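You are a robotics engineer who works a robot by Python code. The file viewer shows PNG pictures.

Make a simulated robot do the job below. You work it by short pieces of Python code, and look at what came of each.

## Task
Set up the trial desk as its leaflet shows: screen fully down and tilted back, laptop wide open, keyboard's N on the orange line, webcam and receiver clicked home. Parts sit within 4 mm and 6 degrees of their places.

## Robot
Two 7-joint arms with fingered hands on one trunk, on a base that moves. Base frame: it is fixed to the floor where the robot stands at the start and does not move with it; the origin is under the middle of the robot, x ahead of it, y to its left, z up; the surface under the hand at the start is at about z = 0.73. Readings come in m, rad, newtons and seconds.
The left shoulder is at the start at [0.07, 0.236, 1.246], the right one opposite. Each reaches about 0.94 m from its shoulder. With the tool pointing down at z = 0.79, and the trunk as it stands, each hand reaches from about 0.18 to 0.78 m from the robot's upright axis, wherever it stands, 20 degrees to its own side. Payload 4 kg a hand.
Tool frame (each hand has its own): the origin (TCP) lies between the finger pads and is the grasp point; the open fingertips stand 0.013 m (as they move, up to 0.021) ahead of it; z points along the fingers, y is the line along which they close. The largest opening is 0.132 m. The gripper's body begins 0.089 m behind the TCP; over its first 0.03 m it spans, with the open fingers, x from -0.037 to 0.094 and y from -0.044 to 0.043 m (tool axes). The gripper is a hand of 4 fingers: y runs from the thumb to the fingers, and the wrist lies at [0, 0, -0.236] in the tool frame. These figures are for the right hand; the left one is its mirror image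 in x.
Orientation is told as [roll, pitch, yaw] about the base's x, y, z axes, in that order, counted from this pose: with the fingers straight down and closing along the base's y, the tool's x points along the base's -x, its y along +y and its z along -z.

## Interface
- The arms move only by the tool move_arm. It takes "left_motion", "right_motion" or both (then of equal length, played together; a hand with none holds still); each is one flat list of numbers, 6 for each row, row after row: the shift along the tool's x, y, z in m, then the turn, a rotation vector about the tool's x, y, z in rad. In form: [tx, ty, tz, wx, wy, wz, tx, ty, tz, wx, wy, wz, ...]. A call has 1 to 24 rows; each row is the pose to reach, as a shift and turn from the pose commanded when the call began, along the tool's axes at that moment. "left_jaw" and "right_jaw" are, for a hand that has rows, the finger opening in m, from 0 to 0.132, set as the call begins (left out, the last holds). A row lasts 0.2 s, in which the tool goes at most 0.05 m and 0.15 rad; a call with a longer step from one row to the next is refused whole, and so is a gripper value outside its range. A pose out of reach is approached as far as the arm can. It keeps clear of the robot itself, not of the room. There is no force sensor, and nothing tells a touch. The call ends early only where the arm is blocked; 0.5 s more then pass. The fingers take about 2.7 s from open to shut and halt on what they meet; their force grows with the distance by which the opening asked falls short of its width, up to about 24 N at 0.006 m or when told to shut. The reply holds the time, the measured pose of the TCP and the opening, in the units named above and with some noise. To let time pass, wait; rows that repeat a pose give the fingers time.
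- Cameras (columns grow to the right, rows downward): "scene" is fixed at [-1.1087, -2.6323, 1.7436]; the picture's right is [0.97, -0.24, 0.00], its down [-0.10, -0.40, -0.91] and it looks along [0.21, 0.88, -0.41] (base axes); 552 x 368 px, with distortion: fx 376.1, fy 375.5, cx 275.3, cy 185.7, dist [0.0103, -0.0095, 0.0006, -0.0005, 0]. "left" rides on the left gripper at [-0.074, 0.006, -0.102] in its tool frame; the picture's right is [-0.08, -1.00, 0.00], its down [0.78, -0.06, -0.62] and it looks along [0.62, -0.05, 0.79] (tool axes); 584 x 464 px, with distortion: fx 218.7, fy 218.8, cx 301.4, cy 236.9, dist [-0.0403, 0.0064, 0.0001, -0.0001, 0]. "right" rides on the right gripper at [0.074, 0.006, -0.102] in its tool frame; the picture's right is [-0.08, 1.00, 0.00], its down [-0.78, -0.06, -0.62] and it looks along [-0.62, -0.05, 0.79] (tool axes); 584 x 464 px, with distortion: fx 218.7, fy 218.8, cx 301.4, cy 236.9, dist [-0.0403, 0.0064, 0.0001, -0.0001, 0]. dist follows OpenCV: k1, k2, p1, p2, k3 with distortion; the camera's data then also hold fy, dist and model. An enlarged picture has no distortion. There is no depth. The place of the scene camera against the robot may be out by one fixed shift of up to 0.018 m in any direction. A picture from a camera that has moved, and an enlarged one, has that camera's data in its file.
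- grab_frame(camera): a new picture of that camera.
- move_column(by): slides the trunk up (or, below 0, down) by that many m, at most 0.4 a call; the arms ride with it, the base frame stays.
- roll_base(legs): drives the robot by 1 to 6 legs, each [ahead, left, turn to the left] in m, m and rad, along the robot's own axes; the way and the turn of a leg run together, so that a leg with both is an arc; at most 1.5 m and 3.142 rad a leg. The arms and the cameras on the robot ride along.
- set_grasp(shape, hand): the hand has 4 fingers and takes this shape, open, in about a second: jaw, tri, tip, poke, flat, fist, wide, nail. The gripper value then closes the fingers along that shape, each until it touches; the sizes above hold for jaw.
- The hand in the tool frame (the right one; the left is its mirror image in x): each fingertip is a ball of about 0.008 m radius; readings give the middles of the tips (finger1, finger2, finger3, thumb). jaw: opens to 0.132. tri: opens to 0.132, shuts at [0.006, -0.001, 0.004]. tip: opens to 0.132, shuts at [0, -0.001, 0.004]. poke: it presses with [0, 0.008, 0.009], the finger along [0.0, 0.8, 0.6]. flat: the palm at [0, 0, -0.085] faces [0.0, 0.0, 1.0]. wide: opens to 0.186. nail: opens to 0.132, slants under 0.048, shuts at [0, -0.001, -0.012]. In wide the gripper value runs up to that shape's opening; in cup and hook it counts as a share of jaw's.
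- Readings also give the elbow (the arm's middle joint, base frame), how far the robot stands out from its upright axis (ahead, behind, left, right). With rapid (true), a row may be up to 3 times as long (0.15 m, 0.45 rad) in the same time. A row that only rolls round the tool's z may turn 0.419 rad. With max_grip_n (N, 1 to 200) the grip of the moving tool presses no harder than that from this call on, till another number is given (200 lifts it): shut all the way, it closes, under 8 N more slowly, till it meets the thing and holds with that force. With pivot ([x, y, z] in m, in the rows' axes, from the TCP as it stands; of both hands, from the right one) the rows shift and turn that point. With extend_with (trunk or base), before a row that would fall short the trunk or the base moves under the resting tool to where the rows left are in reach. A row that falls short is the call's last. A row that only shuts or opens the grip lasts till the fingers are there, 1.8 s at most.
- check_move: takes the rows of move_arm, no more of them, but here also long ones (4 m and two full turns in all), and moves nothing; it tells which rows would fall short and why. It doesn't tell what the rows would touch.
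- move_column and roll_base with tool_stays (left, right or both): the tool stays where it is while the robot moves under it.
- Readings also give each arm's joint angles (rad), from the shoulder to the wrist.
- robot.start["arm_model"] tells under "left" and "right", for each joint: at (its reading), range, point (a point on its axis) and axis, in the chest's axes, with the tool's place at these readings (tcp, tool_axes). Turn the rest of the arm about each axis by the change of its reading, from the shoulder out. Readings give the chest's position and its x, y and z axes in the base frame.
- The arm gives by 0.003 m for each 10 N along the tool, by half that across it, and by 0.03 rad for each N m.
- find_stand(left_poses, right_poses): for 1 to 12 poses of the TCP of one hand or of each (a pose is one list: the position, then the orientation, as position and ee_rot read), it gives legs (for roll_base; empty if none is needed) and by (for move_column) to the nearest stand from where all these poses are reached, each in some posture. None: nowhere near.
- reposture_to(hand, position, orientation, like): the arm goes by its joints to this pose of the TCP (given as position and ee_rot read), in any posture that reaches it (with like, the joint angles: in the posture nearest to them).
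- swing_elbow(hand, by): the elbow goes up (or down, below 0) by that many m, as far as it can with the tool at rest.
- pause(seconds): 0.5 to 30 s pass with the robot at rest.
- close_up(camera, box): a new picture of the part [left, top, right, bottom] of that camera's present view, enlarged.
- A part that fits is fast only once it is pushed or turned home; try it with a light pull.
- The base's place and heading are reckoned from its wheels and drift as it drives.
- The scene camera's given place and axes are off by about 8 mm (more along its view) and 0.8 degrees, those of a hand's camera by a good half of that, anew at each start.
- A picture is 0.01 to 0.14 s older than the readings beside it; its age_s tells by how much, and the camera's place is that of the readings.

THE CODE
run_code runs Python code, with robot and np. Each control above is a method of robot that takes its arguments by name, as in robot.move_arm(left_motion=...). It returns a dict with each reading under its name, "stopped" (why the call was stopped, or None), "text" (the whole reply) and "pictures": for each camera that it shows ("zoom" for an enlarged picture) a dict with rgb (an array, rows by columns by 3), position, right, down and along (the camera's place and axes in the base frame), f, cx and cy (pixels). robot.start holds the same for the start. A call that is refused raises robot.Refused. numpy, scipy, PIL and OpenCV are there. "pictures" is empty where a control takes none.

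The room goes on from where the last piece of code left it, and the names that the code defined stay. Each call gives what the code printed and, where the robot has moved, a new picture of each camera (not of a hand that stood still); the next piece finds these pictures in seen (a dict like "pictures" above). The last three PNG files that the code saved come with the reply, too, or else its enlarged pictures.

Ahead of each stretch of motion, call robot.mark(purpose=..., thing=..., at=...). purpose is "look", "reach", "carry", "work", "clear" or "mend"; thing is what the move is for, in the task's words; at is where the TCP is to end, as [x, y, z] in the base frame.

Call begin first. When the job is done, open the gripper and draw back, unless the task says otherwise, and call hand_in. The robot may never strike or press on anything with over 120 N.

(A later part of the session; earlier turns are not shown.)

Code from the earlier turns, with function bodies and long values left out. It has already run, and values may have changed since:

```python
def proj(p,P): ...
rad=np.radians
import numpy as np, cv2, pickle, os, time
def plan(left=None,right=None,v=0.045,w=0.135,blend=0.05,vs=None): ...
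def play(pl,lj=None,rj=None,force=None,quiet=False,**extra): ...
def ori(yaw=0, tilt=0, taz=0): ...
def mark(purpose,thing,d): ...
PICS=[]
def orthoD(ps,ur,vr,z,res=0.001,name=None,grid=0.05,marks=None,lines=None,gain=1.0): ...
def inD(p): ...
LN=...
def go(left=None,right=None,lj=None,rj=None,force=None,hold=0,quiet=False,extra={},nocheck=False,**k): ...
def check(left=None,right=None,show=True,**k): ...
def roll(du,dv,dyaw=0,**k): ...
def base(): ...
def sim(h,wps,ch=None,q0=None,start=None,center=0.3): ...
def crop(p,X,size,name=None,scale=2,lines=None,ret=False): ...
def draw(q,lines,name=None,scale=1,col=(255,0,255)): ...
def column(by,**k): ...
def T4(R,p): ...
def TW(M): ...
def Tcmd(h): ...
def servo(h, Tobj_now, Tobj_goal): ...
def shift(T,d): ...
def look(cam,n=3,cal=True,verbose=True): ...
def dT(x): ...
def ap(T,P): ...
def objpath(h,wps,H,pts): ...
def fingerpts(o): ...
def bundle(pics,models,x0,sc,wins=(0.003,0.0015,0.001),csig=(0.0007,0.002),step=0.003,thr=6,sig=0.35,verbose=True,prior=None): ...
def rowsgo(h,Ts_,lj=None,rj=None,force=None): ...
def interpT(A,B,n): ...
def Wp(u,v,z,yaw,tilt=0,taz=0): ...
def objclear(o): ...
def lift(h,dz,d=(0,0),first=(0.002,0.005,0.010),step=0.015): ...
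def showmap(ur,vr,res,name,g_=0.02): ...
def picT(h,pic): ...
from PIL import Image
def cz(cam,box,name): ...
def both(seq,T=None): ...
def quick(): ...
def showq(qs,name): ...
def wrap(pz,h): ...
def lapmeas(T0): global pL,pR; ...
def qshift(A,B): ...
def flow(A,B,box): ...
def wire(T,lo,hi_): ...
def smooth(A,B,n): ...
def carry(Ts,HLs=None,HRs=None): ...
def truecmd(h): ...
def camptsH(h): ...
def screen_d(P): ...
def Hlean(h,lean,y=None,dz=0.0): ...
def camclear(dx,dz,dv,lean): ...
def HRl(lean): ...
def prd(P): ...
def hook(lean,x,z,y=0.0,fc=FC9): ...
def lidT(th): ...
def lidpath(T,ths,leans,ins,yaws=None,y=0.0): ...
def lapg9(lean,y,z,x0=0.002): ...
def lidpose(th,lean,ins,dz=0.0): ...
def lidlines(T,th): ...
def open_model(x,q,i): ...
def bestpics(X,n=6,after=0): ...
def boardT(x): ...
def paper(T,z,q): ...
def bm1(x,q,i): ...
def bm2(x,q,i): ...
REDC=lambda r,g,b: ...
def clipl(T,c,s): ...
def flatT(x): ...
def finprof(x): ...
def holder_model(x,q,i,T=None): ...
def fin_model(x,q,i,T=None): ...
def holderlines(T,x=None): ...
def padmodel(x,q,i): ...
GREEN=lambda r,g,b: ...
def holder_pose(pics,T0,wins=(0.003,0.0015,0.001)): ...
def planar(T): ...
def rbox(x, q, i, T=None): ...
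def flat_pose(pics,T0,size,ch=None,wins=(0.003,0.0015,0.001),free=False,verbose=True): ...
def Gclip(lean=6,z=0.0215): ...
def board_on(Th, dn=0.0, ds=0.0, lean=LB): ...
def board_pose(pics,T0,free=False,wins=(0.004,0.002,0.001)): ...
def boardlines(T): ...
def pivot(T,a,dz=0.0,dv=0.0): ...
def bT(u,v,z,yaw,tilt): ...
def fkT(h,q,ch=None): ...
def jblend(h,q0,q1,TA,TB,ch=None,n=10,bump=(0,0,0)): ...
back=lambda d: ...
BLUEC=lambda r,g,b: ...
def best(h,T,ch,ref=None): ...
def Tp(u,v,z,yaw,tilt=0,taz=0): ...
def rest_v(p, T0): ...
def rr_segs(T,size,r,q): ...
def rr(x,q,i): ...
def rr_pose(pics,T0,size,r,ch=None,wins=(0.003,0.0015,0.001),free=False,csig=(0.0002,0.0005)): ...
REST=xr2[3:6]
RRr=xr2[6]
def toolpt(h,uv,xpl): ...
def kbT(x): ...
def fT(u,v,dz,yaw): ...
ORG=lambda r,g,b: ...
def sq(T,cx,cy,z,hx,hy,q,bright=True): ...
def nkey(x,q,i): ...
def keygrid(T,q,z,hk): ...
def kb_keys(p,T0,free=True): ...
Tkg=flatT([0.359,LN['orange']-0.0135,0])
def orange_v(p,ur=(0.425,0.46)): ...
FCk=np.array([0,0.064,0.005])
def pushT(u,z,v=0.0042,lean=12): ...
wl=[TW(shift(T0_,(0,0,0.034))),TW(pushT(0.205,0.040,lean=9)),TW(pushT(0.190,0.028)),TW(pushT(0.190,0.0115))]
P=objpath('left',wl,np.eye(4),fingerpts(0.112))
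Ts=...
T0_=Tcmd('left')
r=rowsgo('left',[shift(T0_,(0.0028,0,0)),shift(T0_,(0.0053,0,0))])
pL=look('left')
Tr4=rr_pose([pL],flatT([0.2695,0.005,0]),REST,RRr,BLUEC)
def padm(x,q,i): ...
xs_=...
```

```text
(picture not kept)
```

```python
Tpd=flatT([0.2876,-0.2761,-0.0336]); Hp=T4(ori(-90,1.2,0),np.array([-0.0345,0,0.0150]))
Tg=Tpd@Hp
wr=[TW(shift(Tg,(0.06,0,0.07))),TW(shift(Tg,(0.0,0,0.025)))]
SR=np.array([0.05,0.11,0.018]); Ts0=flatT(xs_); Hs=T4(ori(90,0,0),np.array([-0.001,0,0.0145]))
T0_=Tcmd('left'); wl=[TW(shift(T0_,(-0.006,0.002,0.03))),Wp(0.33,0.20,0.83,90,4,0),TW(shift(Ts0@Hs,(-0.015,0,0.06)))]
qr=sim('right',wr+[TW(Tg),TW(flatT([0.3342,-0.282,0])@Hp)]); ql=sim('left',wl)
P=objpath('left',wl,np.eye(4),np.r_[fingerpts(0.09),camptsH('left')]); print(objclear(P),len(P))
pll=plan(left=wl)['left']; pll=[TW(shift(T0_,(-0.005,0,0.003)))]+pll
plr=plan(right=wr,v=0.018)['right']; print(len(pll),len(plr))
while len(plr)<len(pll): plr.append(plr[-1])
while len(pll)<len(plr): pll.append(pll[-1])
mark('reach','mouse pad',Tg[:3,3])
r=play({'left':pll[:2],'right':plr[:2]},rj=0.132); r=play({'left':pll[2:],'right':plr[2:]},lj=0.075); print(r['stopped'])
pL=look('left'); pR=look('right')
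PAD=np.array([0.20,0.171,0.004])
Tpd=rr_pose([pR],Tpd,PAD,0.0015,GREEN); Ts1=rr_pose([pL],Ts0,SR,0.009,BLUEC); print(np.round(ap(picT('right',pR),np.array(pR['tips'])),4))
```

```text
worst 0.0000 minmargin 0.21 [ 0.41  1.27 -1.13  2.11 -1.05 -0.6   2.16] elbow [ 0.14 -0.5   1.18] j5 [ 0.32 -0.32  1.05]
  clearance {'desk': (0.096, 'hand')}
  worst 0.0000 minmargin 0.16 [ 1.12  1.32 -1.63  1.93 -1.13 -0.27 -1.01] elbow [0.19 0.62 1.24] j5 [0.4  0.49 1.12]
  clearance {'laptop': (0.115, 'hand'), 'stand': (0.116, 'hand'), 'desk': (0.107, 'cam')}
{'screen': 0.224, 'column': 0.371, 'leaflet': 0.457, 'laptop': 0.039, 'numpad': 0.355, 'holder': 0.127, 'board': 0.135, 'stand': 0.049} 14
15 14
left t=538.1 desk=[0.2949 0.0059 0.7706] err_mm=[-0.1  0.9  0.5] err_mrad=[-2.  3.  1.] grip=0.1111 j=[ 1.31 -0.2  -2.13  1.88 -1.27 -0.58  0.56] elbow=[0.4  0.2  1.19]
right t=538.1 desk=[ 0.414  -0.2773  0.8612] err_mm=[-0.8  1.5 -1.6] err_mrad=[6. 6. 3.] grip=0.0750 j=[ 1.67  1.14 -2.1   2.08 -1.16 -0.17  2.43] elbow=[ 0.25 -0.48  1.29]
left t=541.7 desk=[0.3926 0.4695 0.8044] err_mm=[-0.6  1.  -0.6] err_mrad=[ 1. -2. -2.] grip=0.0754 j=[ 1.52  1.29 -2.11  1.97 -1.02 -0.23 -0.95] elbow=[0.21 0.63 1.27]
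right t=541.7 desk=[ 0.2505 -0.2738  0.7712] err_mm=[-2.8  0.4  0.7] err_mrad=[ 3. -0.  1.] grip=0.1321 j=[ 1.29  1.36 -2.2   2.3  -0.82 -0.61  2.31] elbow=[ 0.17 -0.51  1.24]
None
pic 197 left n 43 ['holdu0', 'holdv1', 'kb', 'numu0', 'numu1', 'numv0', 'numv1', 'standu0', 'standv1'] e [-1.4  0.2 -0.5 -0.5  0.2  0.7] stand [243.4   0.8  10.8] z 0.7310
pic 198 right n 11 ['padu1', 'padv0'] e [ 0.5 -0.   0.4  0.2  0.5 -0.3] stand [243.4   0.8  10.8] z 0.7310
  pose [ 0.2875 -0.2767  0.7307] [-0.02 -0.02 -1.95]
  pose [0.4089 0.4686 0.7308] [-0.17  0.02  0.11]
[[ 0.3262 -0.2524  0.7686]
 [ 0.326  -0.2752  0.769 ]
 [ 0.3252 -0.2987  0.7677]
 [ 0.1776 -0.2704  0.7671]]
at 542 s; pictures: scene, right, left, z.png
```

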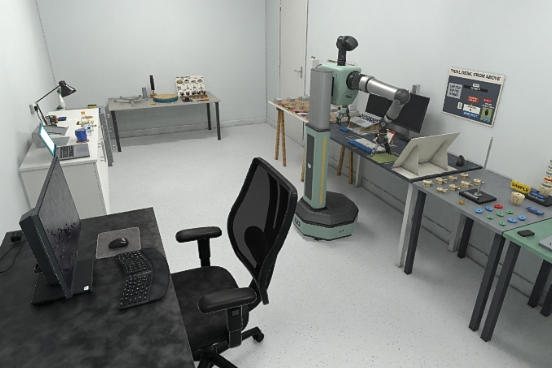

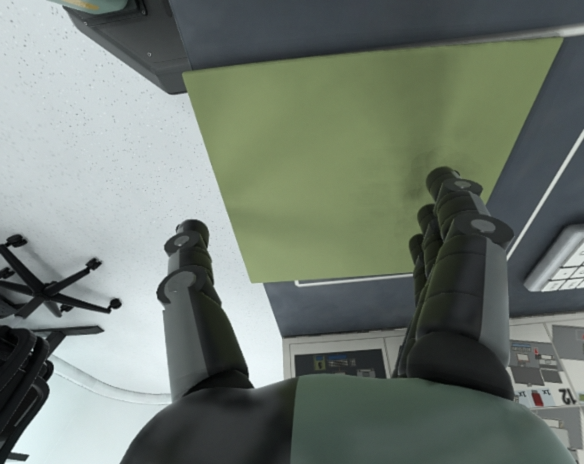

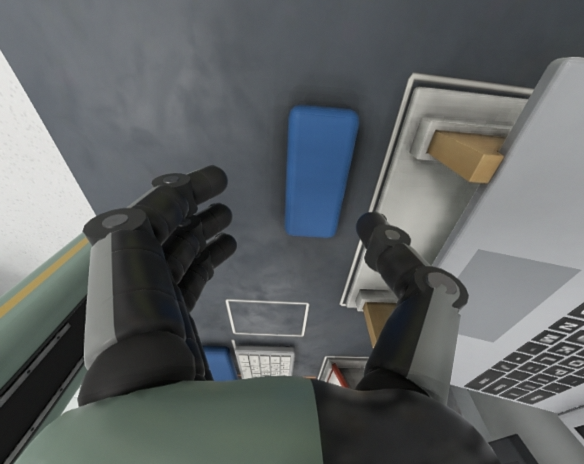

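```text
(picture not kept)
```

```python
Tg=shift(Tcmd('right'),(-0.0005,-0.001,-0.0272))
c_=Tcmd('left')[:3,3]-picT('left',pL)[:3,3]; print(c_); Tgl=shift(planar(Ts1)@Hs,c_*0.7)
r=play({'left':[TW(T) for T in smooth(Tcmd('left'),Tgl,5)],'right':[TW(T) for T in smooth(Tcmd('right'),Tg,5)]})
Tpg=flatT([(LN['padu0']+LN['padu1'])/2,(LN['padv0']+LN['padv1'])/2,0]); print(Tpg[:3,3])
Tn=servo('right',planar(Tpd),shift(Tpg,(-0.002,0,0)))
mark('carry','mouse pad',Tn[:3,3])
r=play({'left':[TW(Tgl)]*7,'right':[TW(T) for T in smooth(Tcmd('right'),Tn,7)]},lj=0.025,force=15); print(r['left_fingertips'],r['right_fingertips'])
pL=look('left'); pR=look('right'); Tpd=rr_pose([pR],shift(Tpg,(-0.004,0,0)),PAD,0.0015,GREEN,wins=(0.005,0.002,0.001))
orthoD([pR],(0.20,0.46),(-0.39,-0.17),0.7345,0.0003,'a.png',0.02,gain=1.2,lines=[ap(Tpd,np.array([(-1,-1,0),(1,-1,0),(1,1,0),(-1,1,0),(-1,-1,0)])*PAD/2)]);
```

```text
[0.0008 0.0003 0.0002]
left t=543.0 desk=[0.4085 0.4694 0.7442] err_mm=[-0.1  0.6 -0.9] err_mrad=[-1. -0. -3.] grip=0.0754 j=[ 1.39  1.15 -2.16  1.78 -0.84 -0.22 -0.99] elbow=[0.25 0.6  1.25]
right t=543.0 desk=[ 0.2513 -0.2736  0.7458] err_mm=[-1.9  1.9  2.5] err_mrad=[ 5. -5.  2.] grip=0.1321 j=[ 1.15  1.32 -2.15  2.22 -0.71 -0.64  2.23] elbow=[ 0.18 -0.5   1.23]
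[ 0.3342 -0.2819  0.7305]
left t=544.7 desk=[0.4084 0.4697 0.7444] err_mm=[-0.2  0.9 -0.7] err_mrad=[ 1.  0. -3.] grip=0.0452 j=[ 1.39  1.15 -2.16  1.78 -0.84 -0.22 -0.99] elbow=[0.25 0.6  1.25]
right t=544.7 desk=[ 0.294  -0.2802  0.7449] err_mm=[-3.7  1.3  1.6] err_mrad=[  1. -10.  -1.] grip=0.1312 j=[ 1.19  1.27 -2.09  2.14 -0.79 -0.55  2.24] elbow=[ 0.19 -0.5   1.23]
[[-0.0229, 0.0298, 0.0043], [-0.0001, 0.03, 0.0048], [0.0226, 0.0294, 0.0046], [0.0, -0.0325, 0.0022]] [[0.0232, 0.0736, 0.005], [-0.0004, 0.074, 0.0069], [-0.0231, 0.0742, 0.0057], [0.0001, -0.0743, 0.0038]]
pic 199 left n 27 ['numu1', 'numv0', 'numv1', 'standu0', 'standv1'] e [ 0.1  0.2 -1.7  0.5 -0.3 -0.2] stand [243.5   0.8  10.7] z 0.7310
pic 200 right n 3 ['padu1', 'padv1'] e [ 0.1  0.4 -0.  -0.4 -0.1 -0.4] stand [243.5   0.8  10.7] z 0.7310
  pose [ 0.3311 -0.2807  0.7313] [-0.09 -0.01 -1.47]
at 545 s; pictures: scene, right, left, z.png, a.png
```

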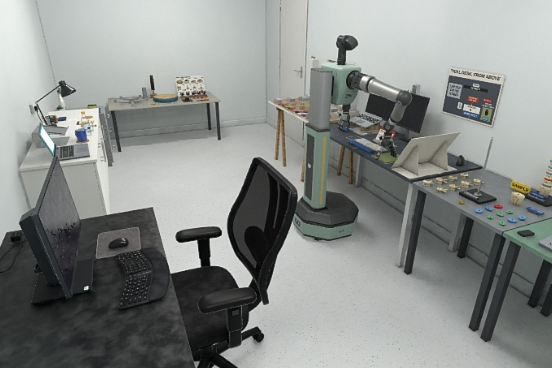

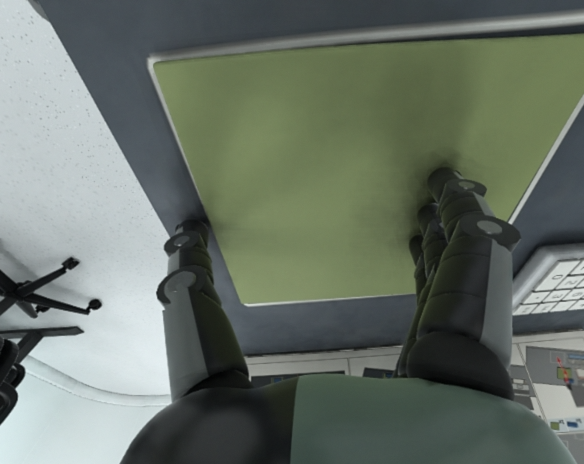

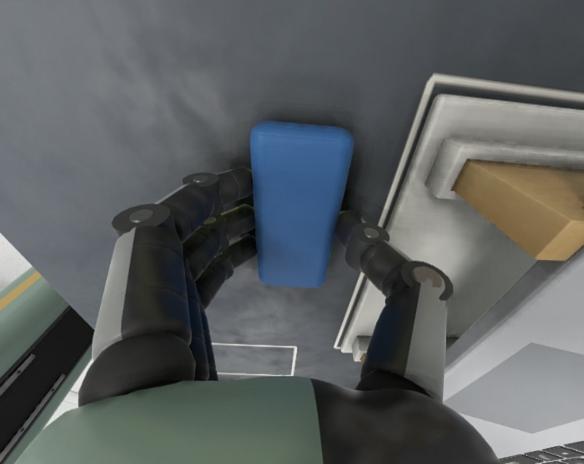

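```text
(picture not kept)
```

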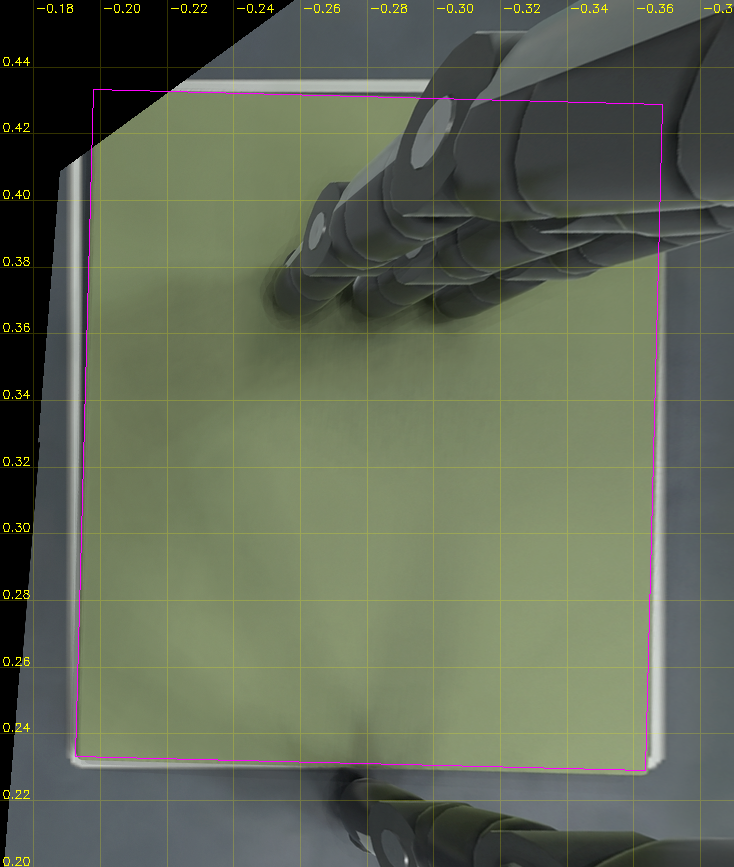

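```python
Tn=servo('right',planar(Tpd),Tpg@dT([0.0,-0.0006,0,0,0,rad(1.0)]))
r=rowsgo('right',smooth(Tcmd('right'),Tn,3))
pR=look('right'); Tpd=rr_pose([pR],Tpg,PAD,0.0015,GREEN,wins=(0.004,0.002,0.001))
orthoD([pR],(0.20,0.46),(-0.39,-0.17),0.7345,0.0003,'a.png',0.02,gain=1.2,lines=[ap(Tpd,np.array([(-1,-1,0),(1,-1,0),(1,1,0),(-1,1,0),(-1,-1,0)])*PAD/2)]);
```

```text
right t=545.7 desk=[ 0.2986 -0.2837  0.7453] err_mm=[-2.3  1.4  2. ] err_mrad=[  3. -12.  -3.] grip=0.1308 j=[ 1.19  1.27 -2.09  2.13 -0.79 -0.54  2.18] elbow=[ 0.19 -0.5   1.23]
pic 201 right n 3 ['padu0', 'padv1'] e [ 0.2 -0.1  0.2  0.1  0.5  0. ] stand [243.5   0.8  10.7] z 0.7310
  pose [ 0.3336 -0.2808  0.7316] [ 0.2  -0.14 -1.38]
at 546 s; pictures: scene, right, z.png, a.png
```

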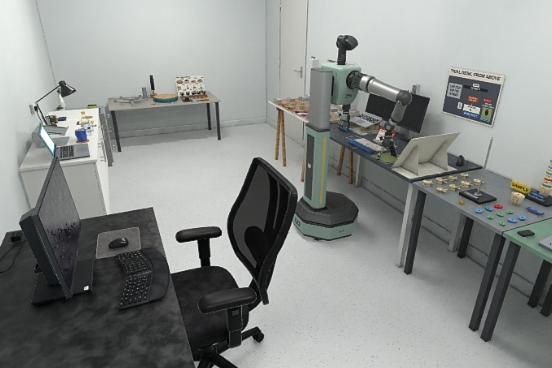

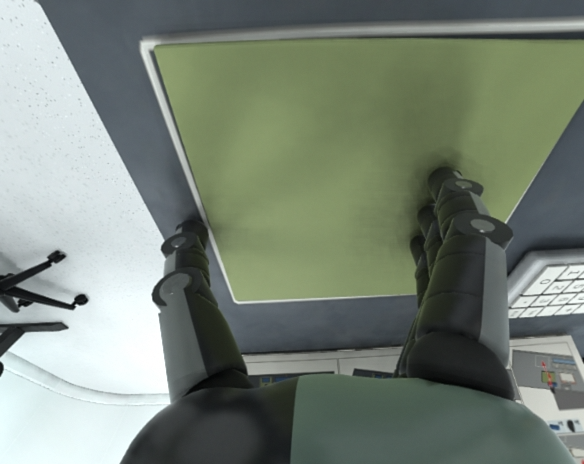

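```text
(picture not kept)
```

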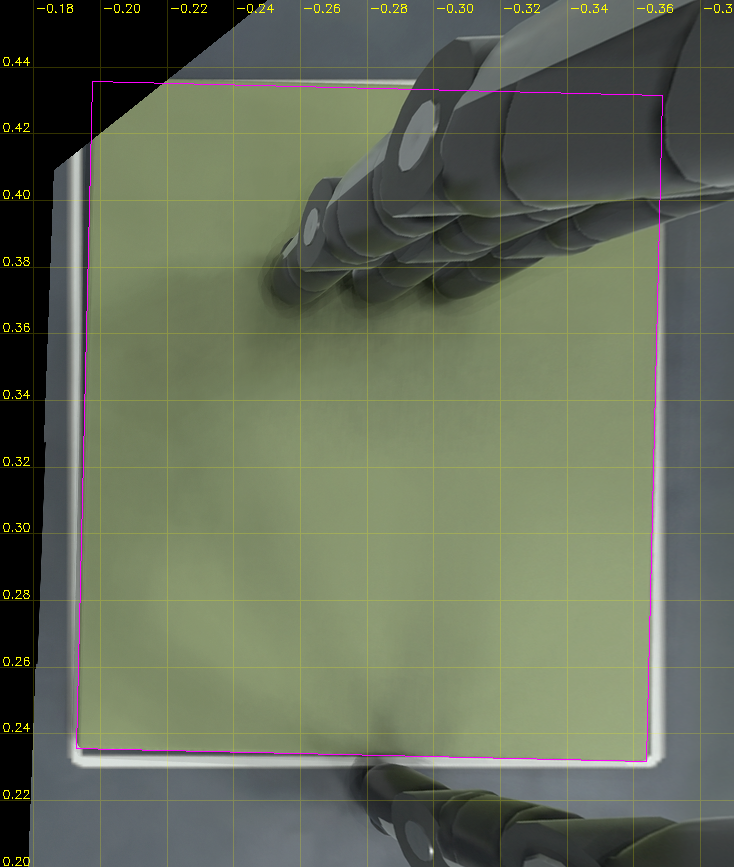

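```python
Xm=(0.725,-0.58,0.76)
def vis(X,mx=0.8):
    out=[]
    for p in PICS:
        if p.get('cam') not in ('left','right'): continue
        q=inD(p); d=np.array(X)-q['position']
        if d@q['along']<0.03 or np.linalg.norm(d)>mx: continue
        uv=proj(q,np.array(X,float)); H_,W_=np.asarray(p['rgb']).shape[:2]
        if 20<uv[0]<W_-20 and 20<uv[1]<H_*0.8: out.append((round(float(np.linalg.norm(d)),3),p['id']))
    return sorted(out)
vv=vis(Xm); print(vv)
ids=[i for _,i in vv][:24]; ims=[]
for i in ids:
    im=cv2.resize(np.asarray(crop(PICS[i],Xm,0.17,None,300)['rgb']).astype(np.uint8),(300,300)); im=(255*(im/255.)**0.6).astype(np.uint8); cv2.putText(im,str(i),(4,18),0,0.6,(255,255,0),1); ims.append(im)
while len(ims)%6: ims.append(ims[0]*0)
Image.fromarray(np.vstack([np.hstack(ims[k:k+6]) for k in range(0,len(ims),6)])).save('a.png')
```

```text
[(0.24, 31), (0.244, 172), (0.245, 174), (0.246, 173), (0.269, 171), (0.324, 85), (0.374, 170), (0.442, 169), (0.476, 175), (0.505, 183), (0.53, 185), (0.53, 191), (0.536, 110), (0.544, 108), (0.609, 3), (0.628, 27), (0.705, 0), (0.707, 26), (0.723, 5), (0.751, 180), (0.753, 181), (0.758, 179)]
at 546 s; pictures: a.png
```

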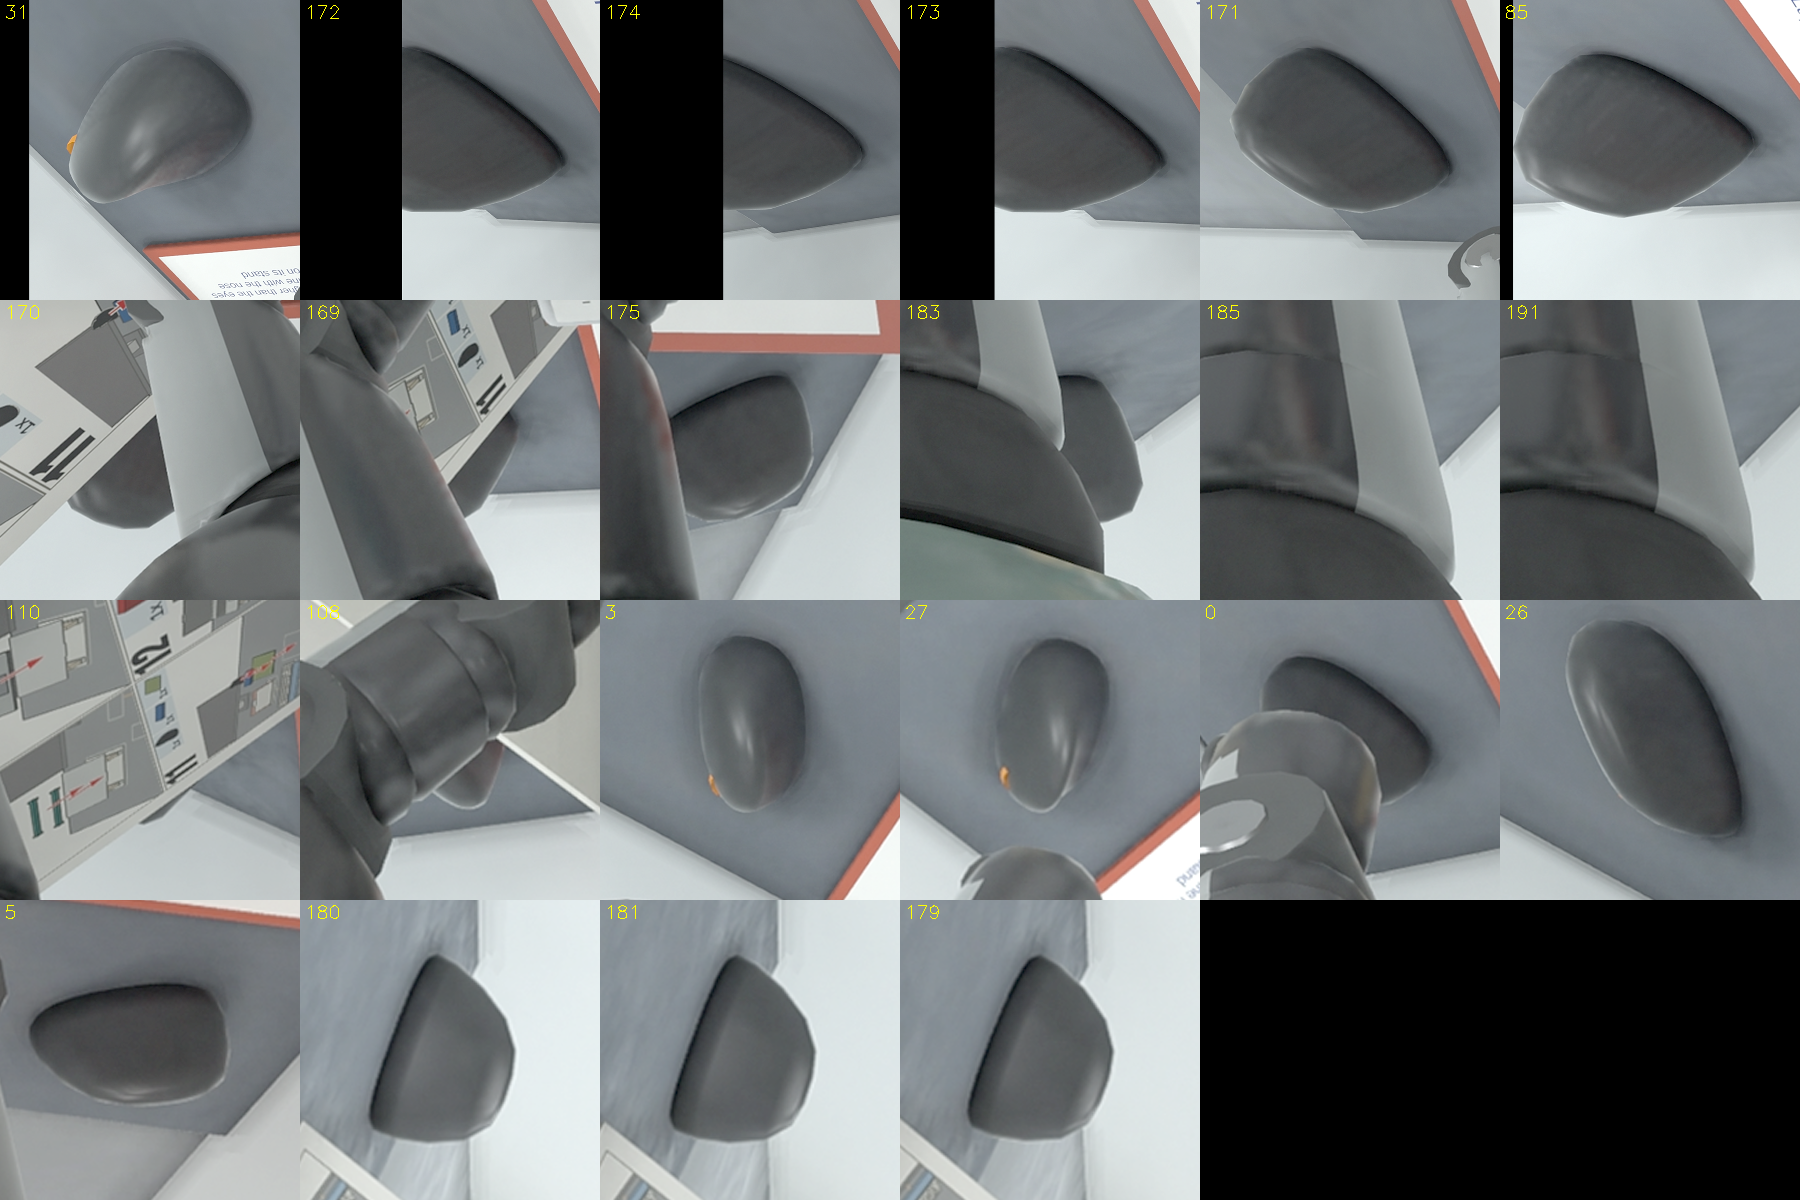

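```python
def mmask(p,X,size=0.17,N=340):
    o=crop(p,X,size,None,N); im=np.asarray(o['rgb']).astype(np.uint8); n=im.shape[0]; g=(255*(im/255.)**0.6).astype(np.uint8)
    m=np.full((n,n),cv2.GC_PR_BGD,np.uint8); c=proj(o,np.array(X,float)).astype(int)
    f=g.astype(float); dark=cv2.GaussianBlur(f[...,2]-0.35*f[...,0],(0,0),1.5); ref=np.median(dark[c[1]-25:c[1]+25,c[0]-25:c[0]+25])
    m[dark<ref+10]=cv2.GC_PR_FGD; cv2.circle(m,tuple(int(x) for x in c),35,int(cv2.GC_FGD),-1)
    yy,xx=np.mgrid[:n,:n]; m[np.hypot(xx-c[0],yy-c[1])>0.47*n]=cv2.GC_BGD; m[im.sum(2)==0]=cv2.GC_BGD
    cv2.grabCut(g,m,None,np.zeros((1,65)),np.zeros((1,65)),5,cv2.GC_INIT_WITH_MASK)
    fg=((m==1)|(m==3)).astype(np.uint8); fg=cv2.morphologyEx(fg,cv2.MORPH_OPEN,np.ones((9,9),np.uint8)); k,lab=cv2.connectedComponents(fg); fg=(lab==lab[c[1],c[0]]).astype(np.uint8)
    cs=max(cv2.findContours(fg,cv2.RETR_EXTERNAL,cv2.CHAIN_APPROX_NONE)[0],key=len); hull=cv2.convexHull(cs); fg[:]=0; cv2.fillConvexPoly(fg,hull,1)
    cv2.polylines(g,[hull],True,(255,0,255),1); return o,fg,cv2.resize(g,(340,340))
MM={i:mmask(PICS[i],Xm) for i in (31,171,85,3,27,26,5,180)}
ims=[MM[i][2] for i in MM]; Image.fromarray(np.vstack([np.hstack(ims[:4]),np.hstack(ims[4:])])).save('a.png')
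```

```text
at 546 s; pictures: a.png
```

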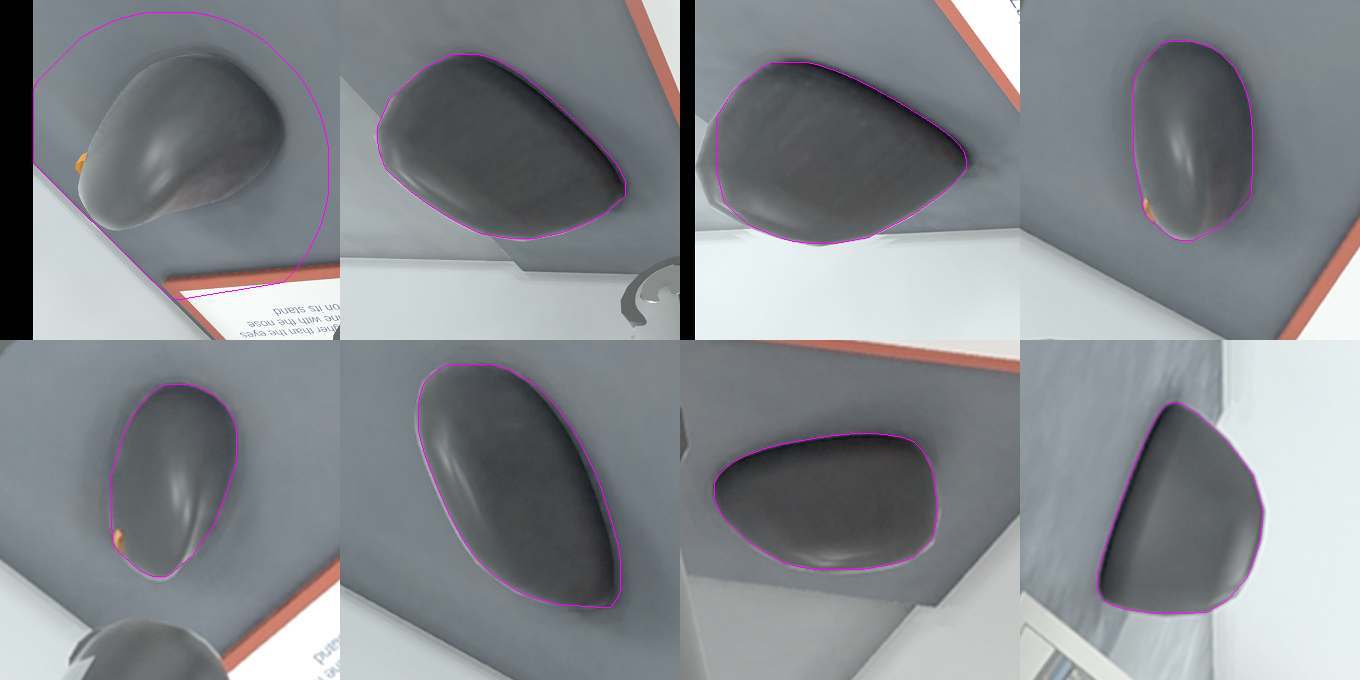

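```python
import inspect
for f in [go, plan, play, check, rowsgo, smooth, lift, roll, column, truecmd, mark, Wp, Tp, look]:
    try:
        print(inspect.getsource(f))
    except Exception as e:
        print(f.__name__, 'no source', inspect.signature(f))
print(base())
```

```text
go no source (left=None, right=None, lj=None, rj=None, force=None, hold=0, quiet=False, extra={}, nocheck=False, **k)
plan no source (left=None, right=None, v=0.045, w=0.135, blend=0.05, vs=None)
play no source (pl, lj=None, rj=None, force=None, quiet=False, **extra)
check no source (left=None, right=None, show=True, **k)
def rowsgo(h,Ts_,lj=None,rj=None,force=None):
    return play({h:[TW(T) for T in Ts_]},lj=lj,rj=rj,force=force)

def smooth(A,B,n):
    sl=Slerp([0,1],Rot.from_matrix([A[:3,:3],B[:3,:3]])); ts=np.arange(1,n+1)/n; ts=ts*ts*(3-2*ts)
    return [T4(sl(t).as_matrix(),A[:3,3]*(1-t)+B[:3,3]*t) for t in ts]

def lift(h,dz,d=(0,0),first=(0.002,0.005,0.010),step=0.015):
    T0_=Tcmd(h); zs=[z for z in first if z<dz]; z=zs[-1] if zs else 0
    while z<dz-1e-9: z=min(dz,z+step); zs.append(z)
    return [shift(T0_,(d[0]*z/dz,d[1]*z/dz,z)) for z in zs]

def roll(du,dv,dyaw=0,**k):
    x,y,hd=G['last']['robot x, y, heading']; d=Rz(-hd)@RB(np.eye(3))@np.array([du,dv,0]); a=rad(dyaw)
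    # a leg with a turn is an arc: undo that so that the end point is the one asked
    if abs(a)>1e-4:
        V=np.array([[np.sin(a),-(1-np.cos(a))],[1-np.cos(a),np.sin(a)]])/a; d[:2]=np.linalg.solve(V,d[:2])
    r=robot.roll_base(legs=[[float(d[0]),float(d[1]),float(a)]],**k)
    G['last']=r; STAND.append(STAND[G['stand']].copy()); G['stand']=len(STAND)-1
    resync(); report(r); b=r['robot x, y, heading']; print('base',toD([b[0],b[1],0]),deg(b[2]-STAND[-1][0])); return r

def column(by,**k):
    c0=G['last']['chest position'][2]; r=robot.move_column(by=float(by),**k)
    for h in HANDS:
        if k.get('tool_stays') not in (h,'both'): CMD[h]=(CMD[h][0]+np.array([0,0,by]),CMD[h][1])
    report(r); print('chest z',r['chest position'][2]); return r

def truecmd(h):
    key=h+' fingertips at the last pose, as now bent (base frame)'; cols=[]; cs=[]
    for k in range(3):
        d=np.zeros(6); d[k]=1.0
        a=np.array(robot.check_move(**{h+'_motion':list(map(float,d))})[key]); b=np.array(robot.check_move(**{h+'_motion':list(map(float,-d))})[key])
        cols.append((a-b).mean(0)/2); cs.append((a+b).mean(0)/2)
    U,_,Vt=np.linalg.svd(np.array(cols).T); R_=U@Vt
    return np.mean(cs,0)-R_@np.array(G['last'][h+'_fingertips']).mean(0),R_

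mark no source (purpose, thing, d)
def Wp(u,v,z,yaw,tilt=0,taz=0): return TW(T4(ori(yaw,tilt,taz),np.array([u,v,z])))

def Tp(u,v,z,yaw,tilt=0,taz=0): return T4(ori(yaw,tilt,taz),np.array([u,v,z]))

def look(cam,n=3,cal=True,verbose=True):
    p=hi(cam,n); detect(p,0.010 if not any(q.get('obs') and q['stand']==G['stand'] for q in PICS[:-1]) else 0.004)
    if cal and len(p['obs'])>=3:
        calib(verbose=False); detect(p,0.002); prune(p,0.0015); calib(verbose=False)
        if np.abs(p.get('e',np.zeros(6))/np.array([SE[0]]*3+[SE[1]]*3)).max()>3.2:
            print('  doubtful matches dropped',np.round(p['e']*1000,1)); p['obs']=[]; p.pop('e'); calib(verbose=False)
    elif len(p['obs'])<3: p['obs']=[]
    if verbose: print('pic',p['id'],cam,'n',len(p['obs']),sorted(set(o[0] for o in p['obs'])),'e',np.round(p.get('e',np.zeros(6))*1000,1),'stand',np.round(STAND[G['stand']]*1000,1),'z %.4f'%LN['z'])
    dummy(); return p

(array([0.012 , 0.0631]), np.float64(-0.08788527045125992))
at 546 s; pictures: none, as the robot has not moved
```

```python
pS=look('scene',cal=False) if False else None
pL=look('left'); pR=look('right')
from PIL import Image
Image.fromarray(pL['rgb']).save('a.png'); Image.fromarray(pR['rgb']).save('b.png')
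r=robot.grab_frame(camera='scene'); Image.fromarray(r['pictures']['scene']['rgb']).resize((1104,736)).save('c.png')
```

```text
pic 202 left n 27 ['numu1', 'numv0', 'numv1', 'standu0', 'standv1'] e [ 0.1  0.  -1.6  0.4 -0.3 -0.2] stand [243.6   0.8  10.7] z 0.7311
pic 203 right n 2 ['padu0', 'padv1'] e [ 0.2 -0.1  0.1  0.1  0.5  0. ] stand [243.6   0.8  10.7] z 0.7310
at 546 s; pictures: a.png, b.png, c.png
```

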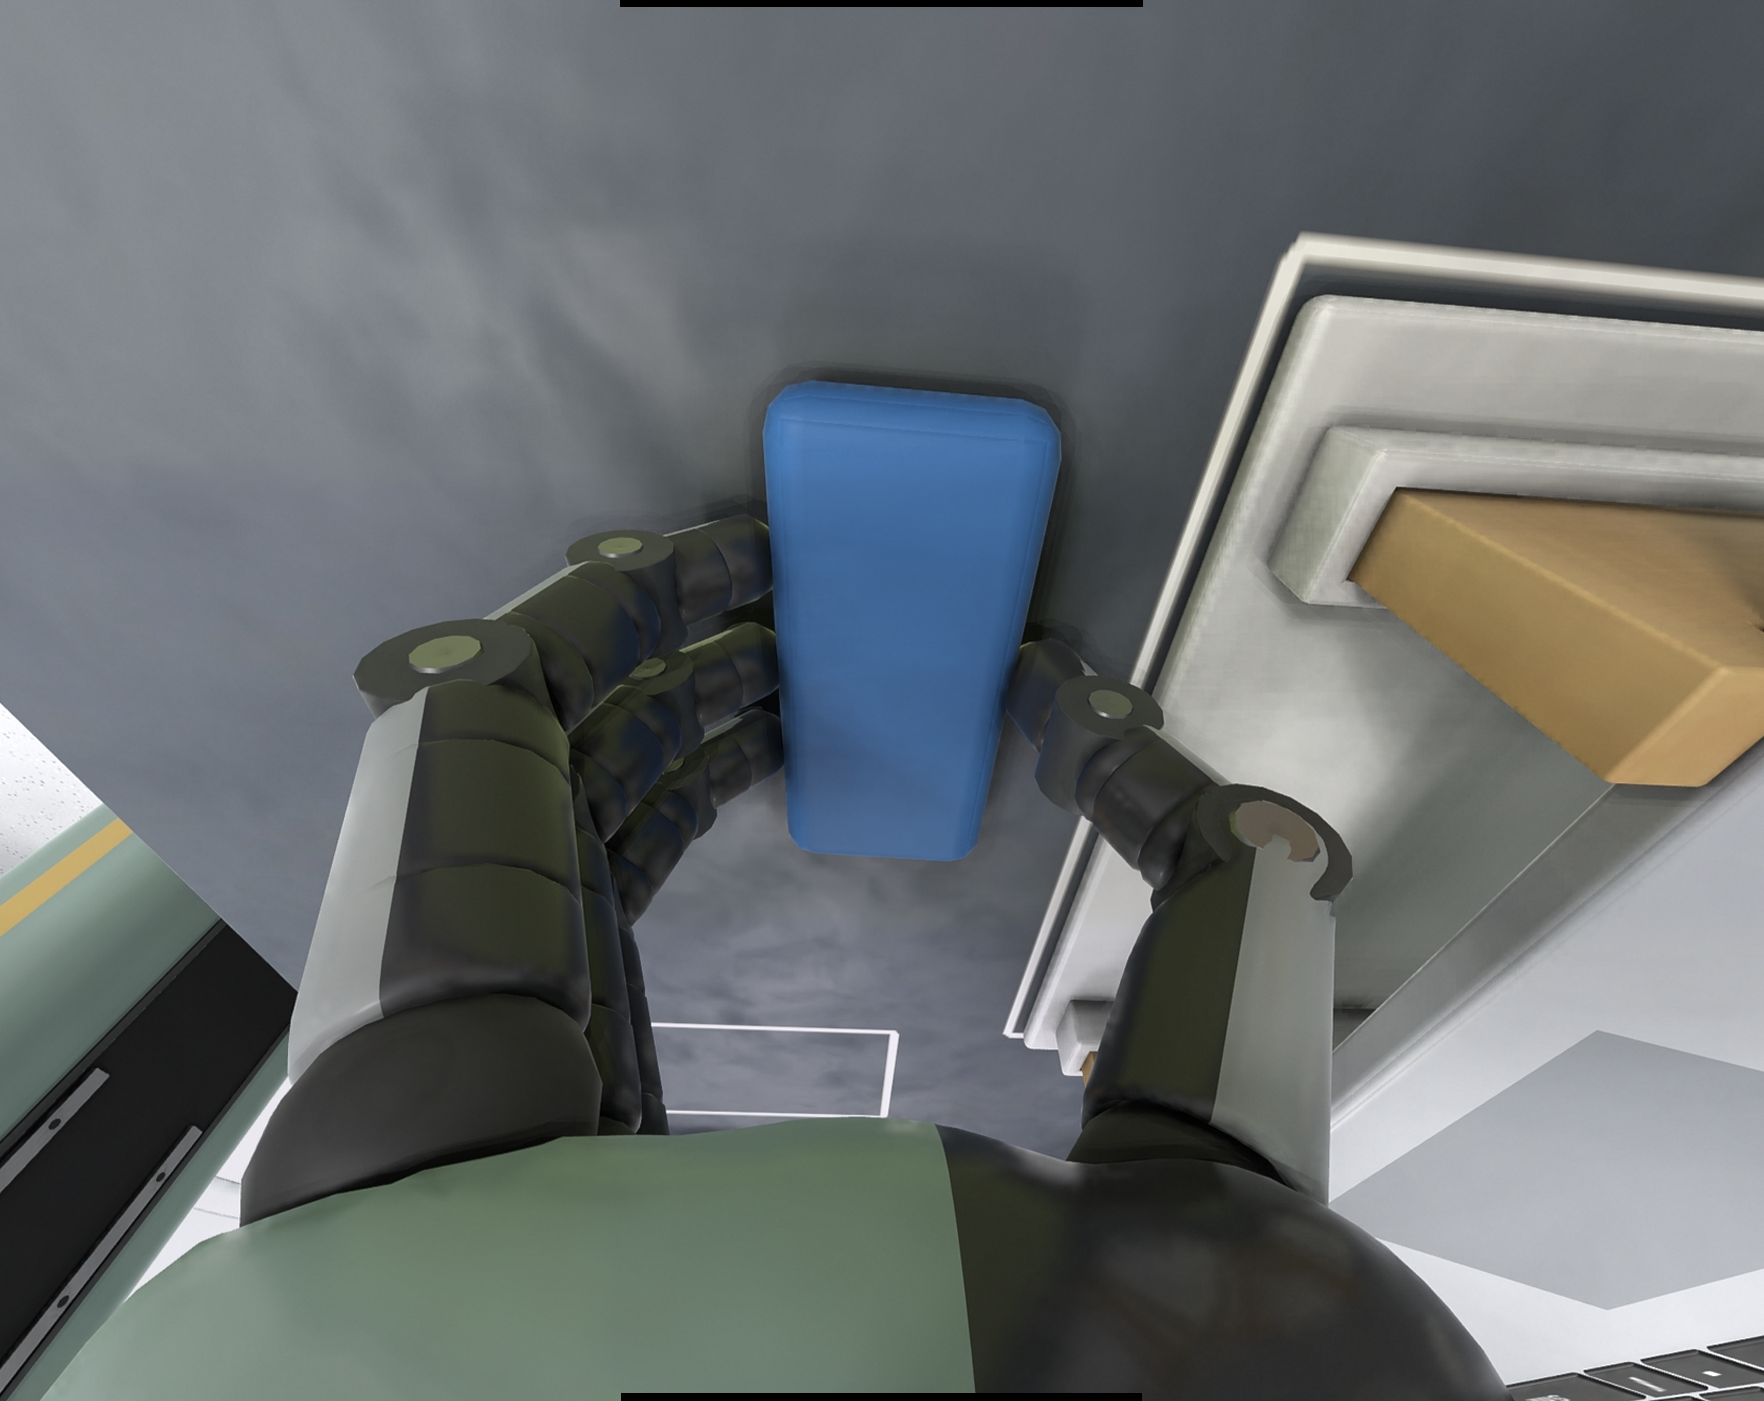

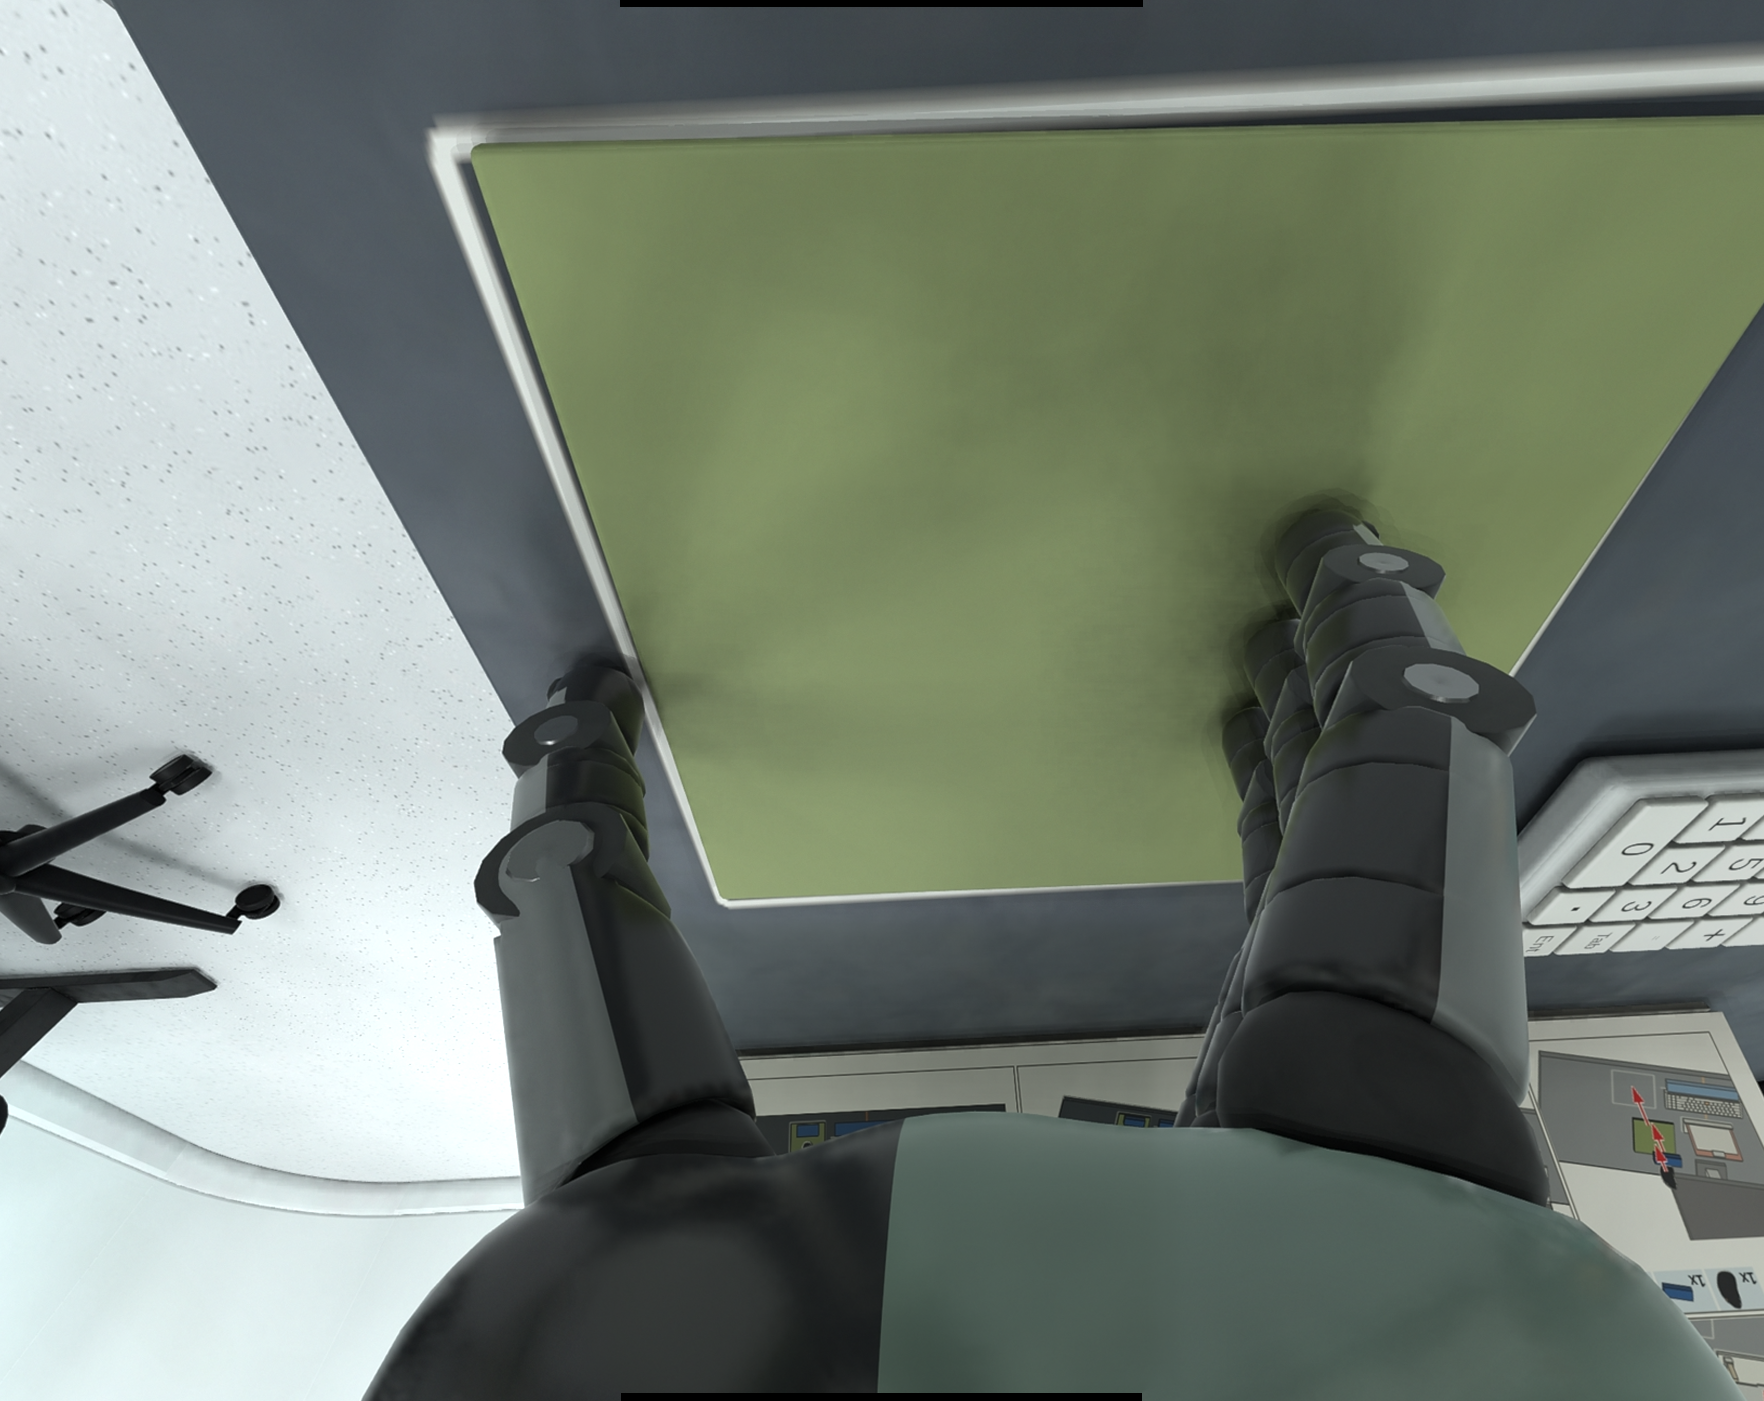

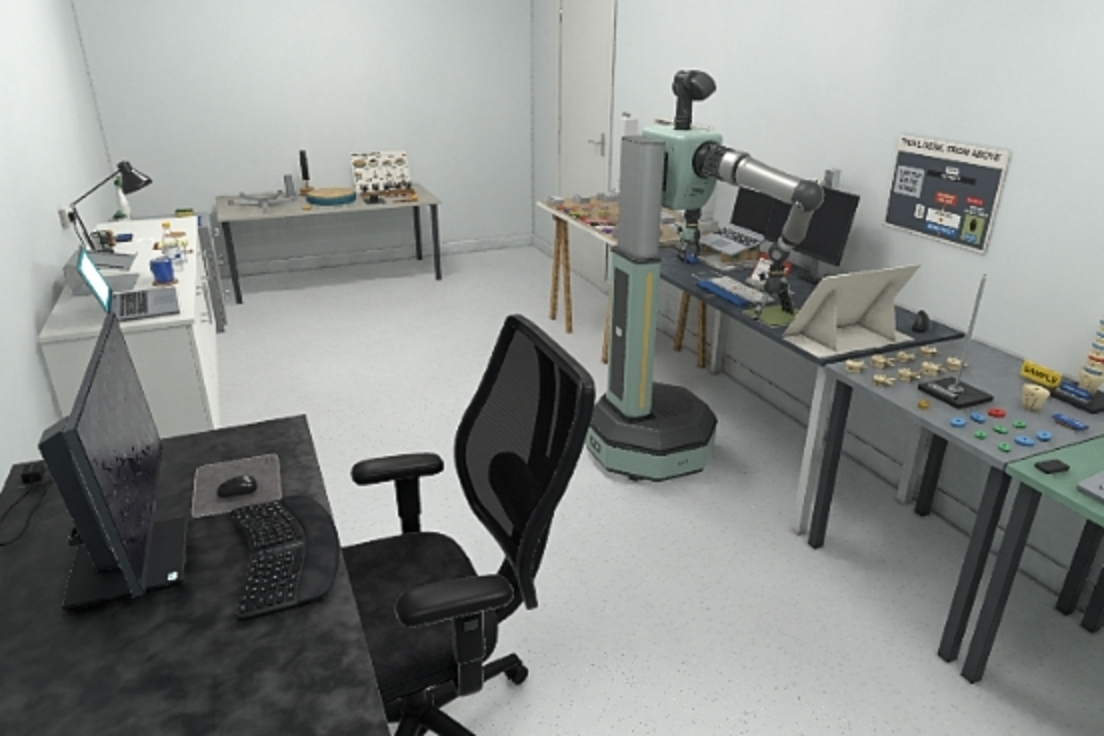

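```python
print(MM.keys())
ims=[]
for i in [171,85,3,27,26,5,180]:
    q,m,pre=MM[i]
    ims.append(np.array(Image.fromarray(q['rgb']).resize((400,400))))
    print(i, np.round(inD(PICS[i])['position'],3))
ims.append(np.zeros_like(ims[0]))
big=np.vstack([np.hstack(ims[:4]),np.hstack(ims[4:])])
big=np.clip((big/255.)**0.6*255,0,255).astype(np.uint8)
Image.fromarray(big).save('a.png')
showmap((0.2,0.62),(-0.42,-0.15),0.0004,'b.png')
```

```text
dict_keys([31, 171, 85, 3, 27, 26, 5, 180])
171 [ 0.634 -0.372  0.904]
85 [ 0.568 -0.329  0.891]
3 [ 0.399 -0.553  1.274]
27 [ 0.421 -0.683  1.299]
26 [ 0.458 -0.208  1.299]
5 [ 0.339 -0.135  1.18 ]
180 [0.426 0.093 0.905]
at 546 s; pictures: a.png, b.png
```

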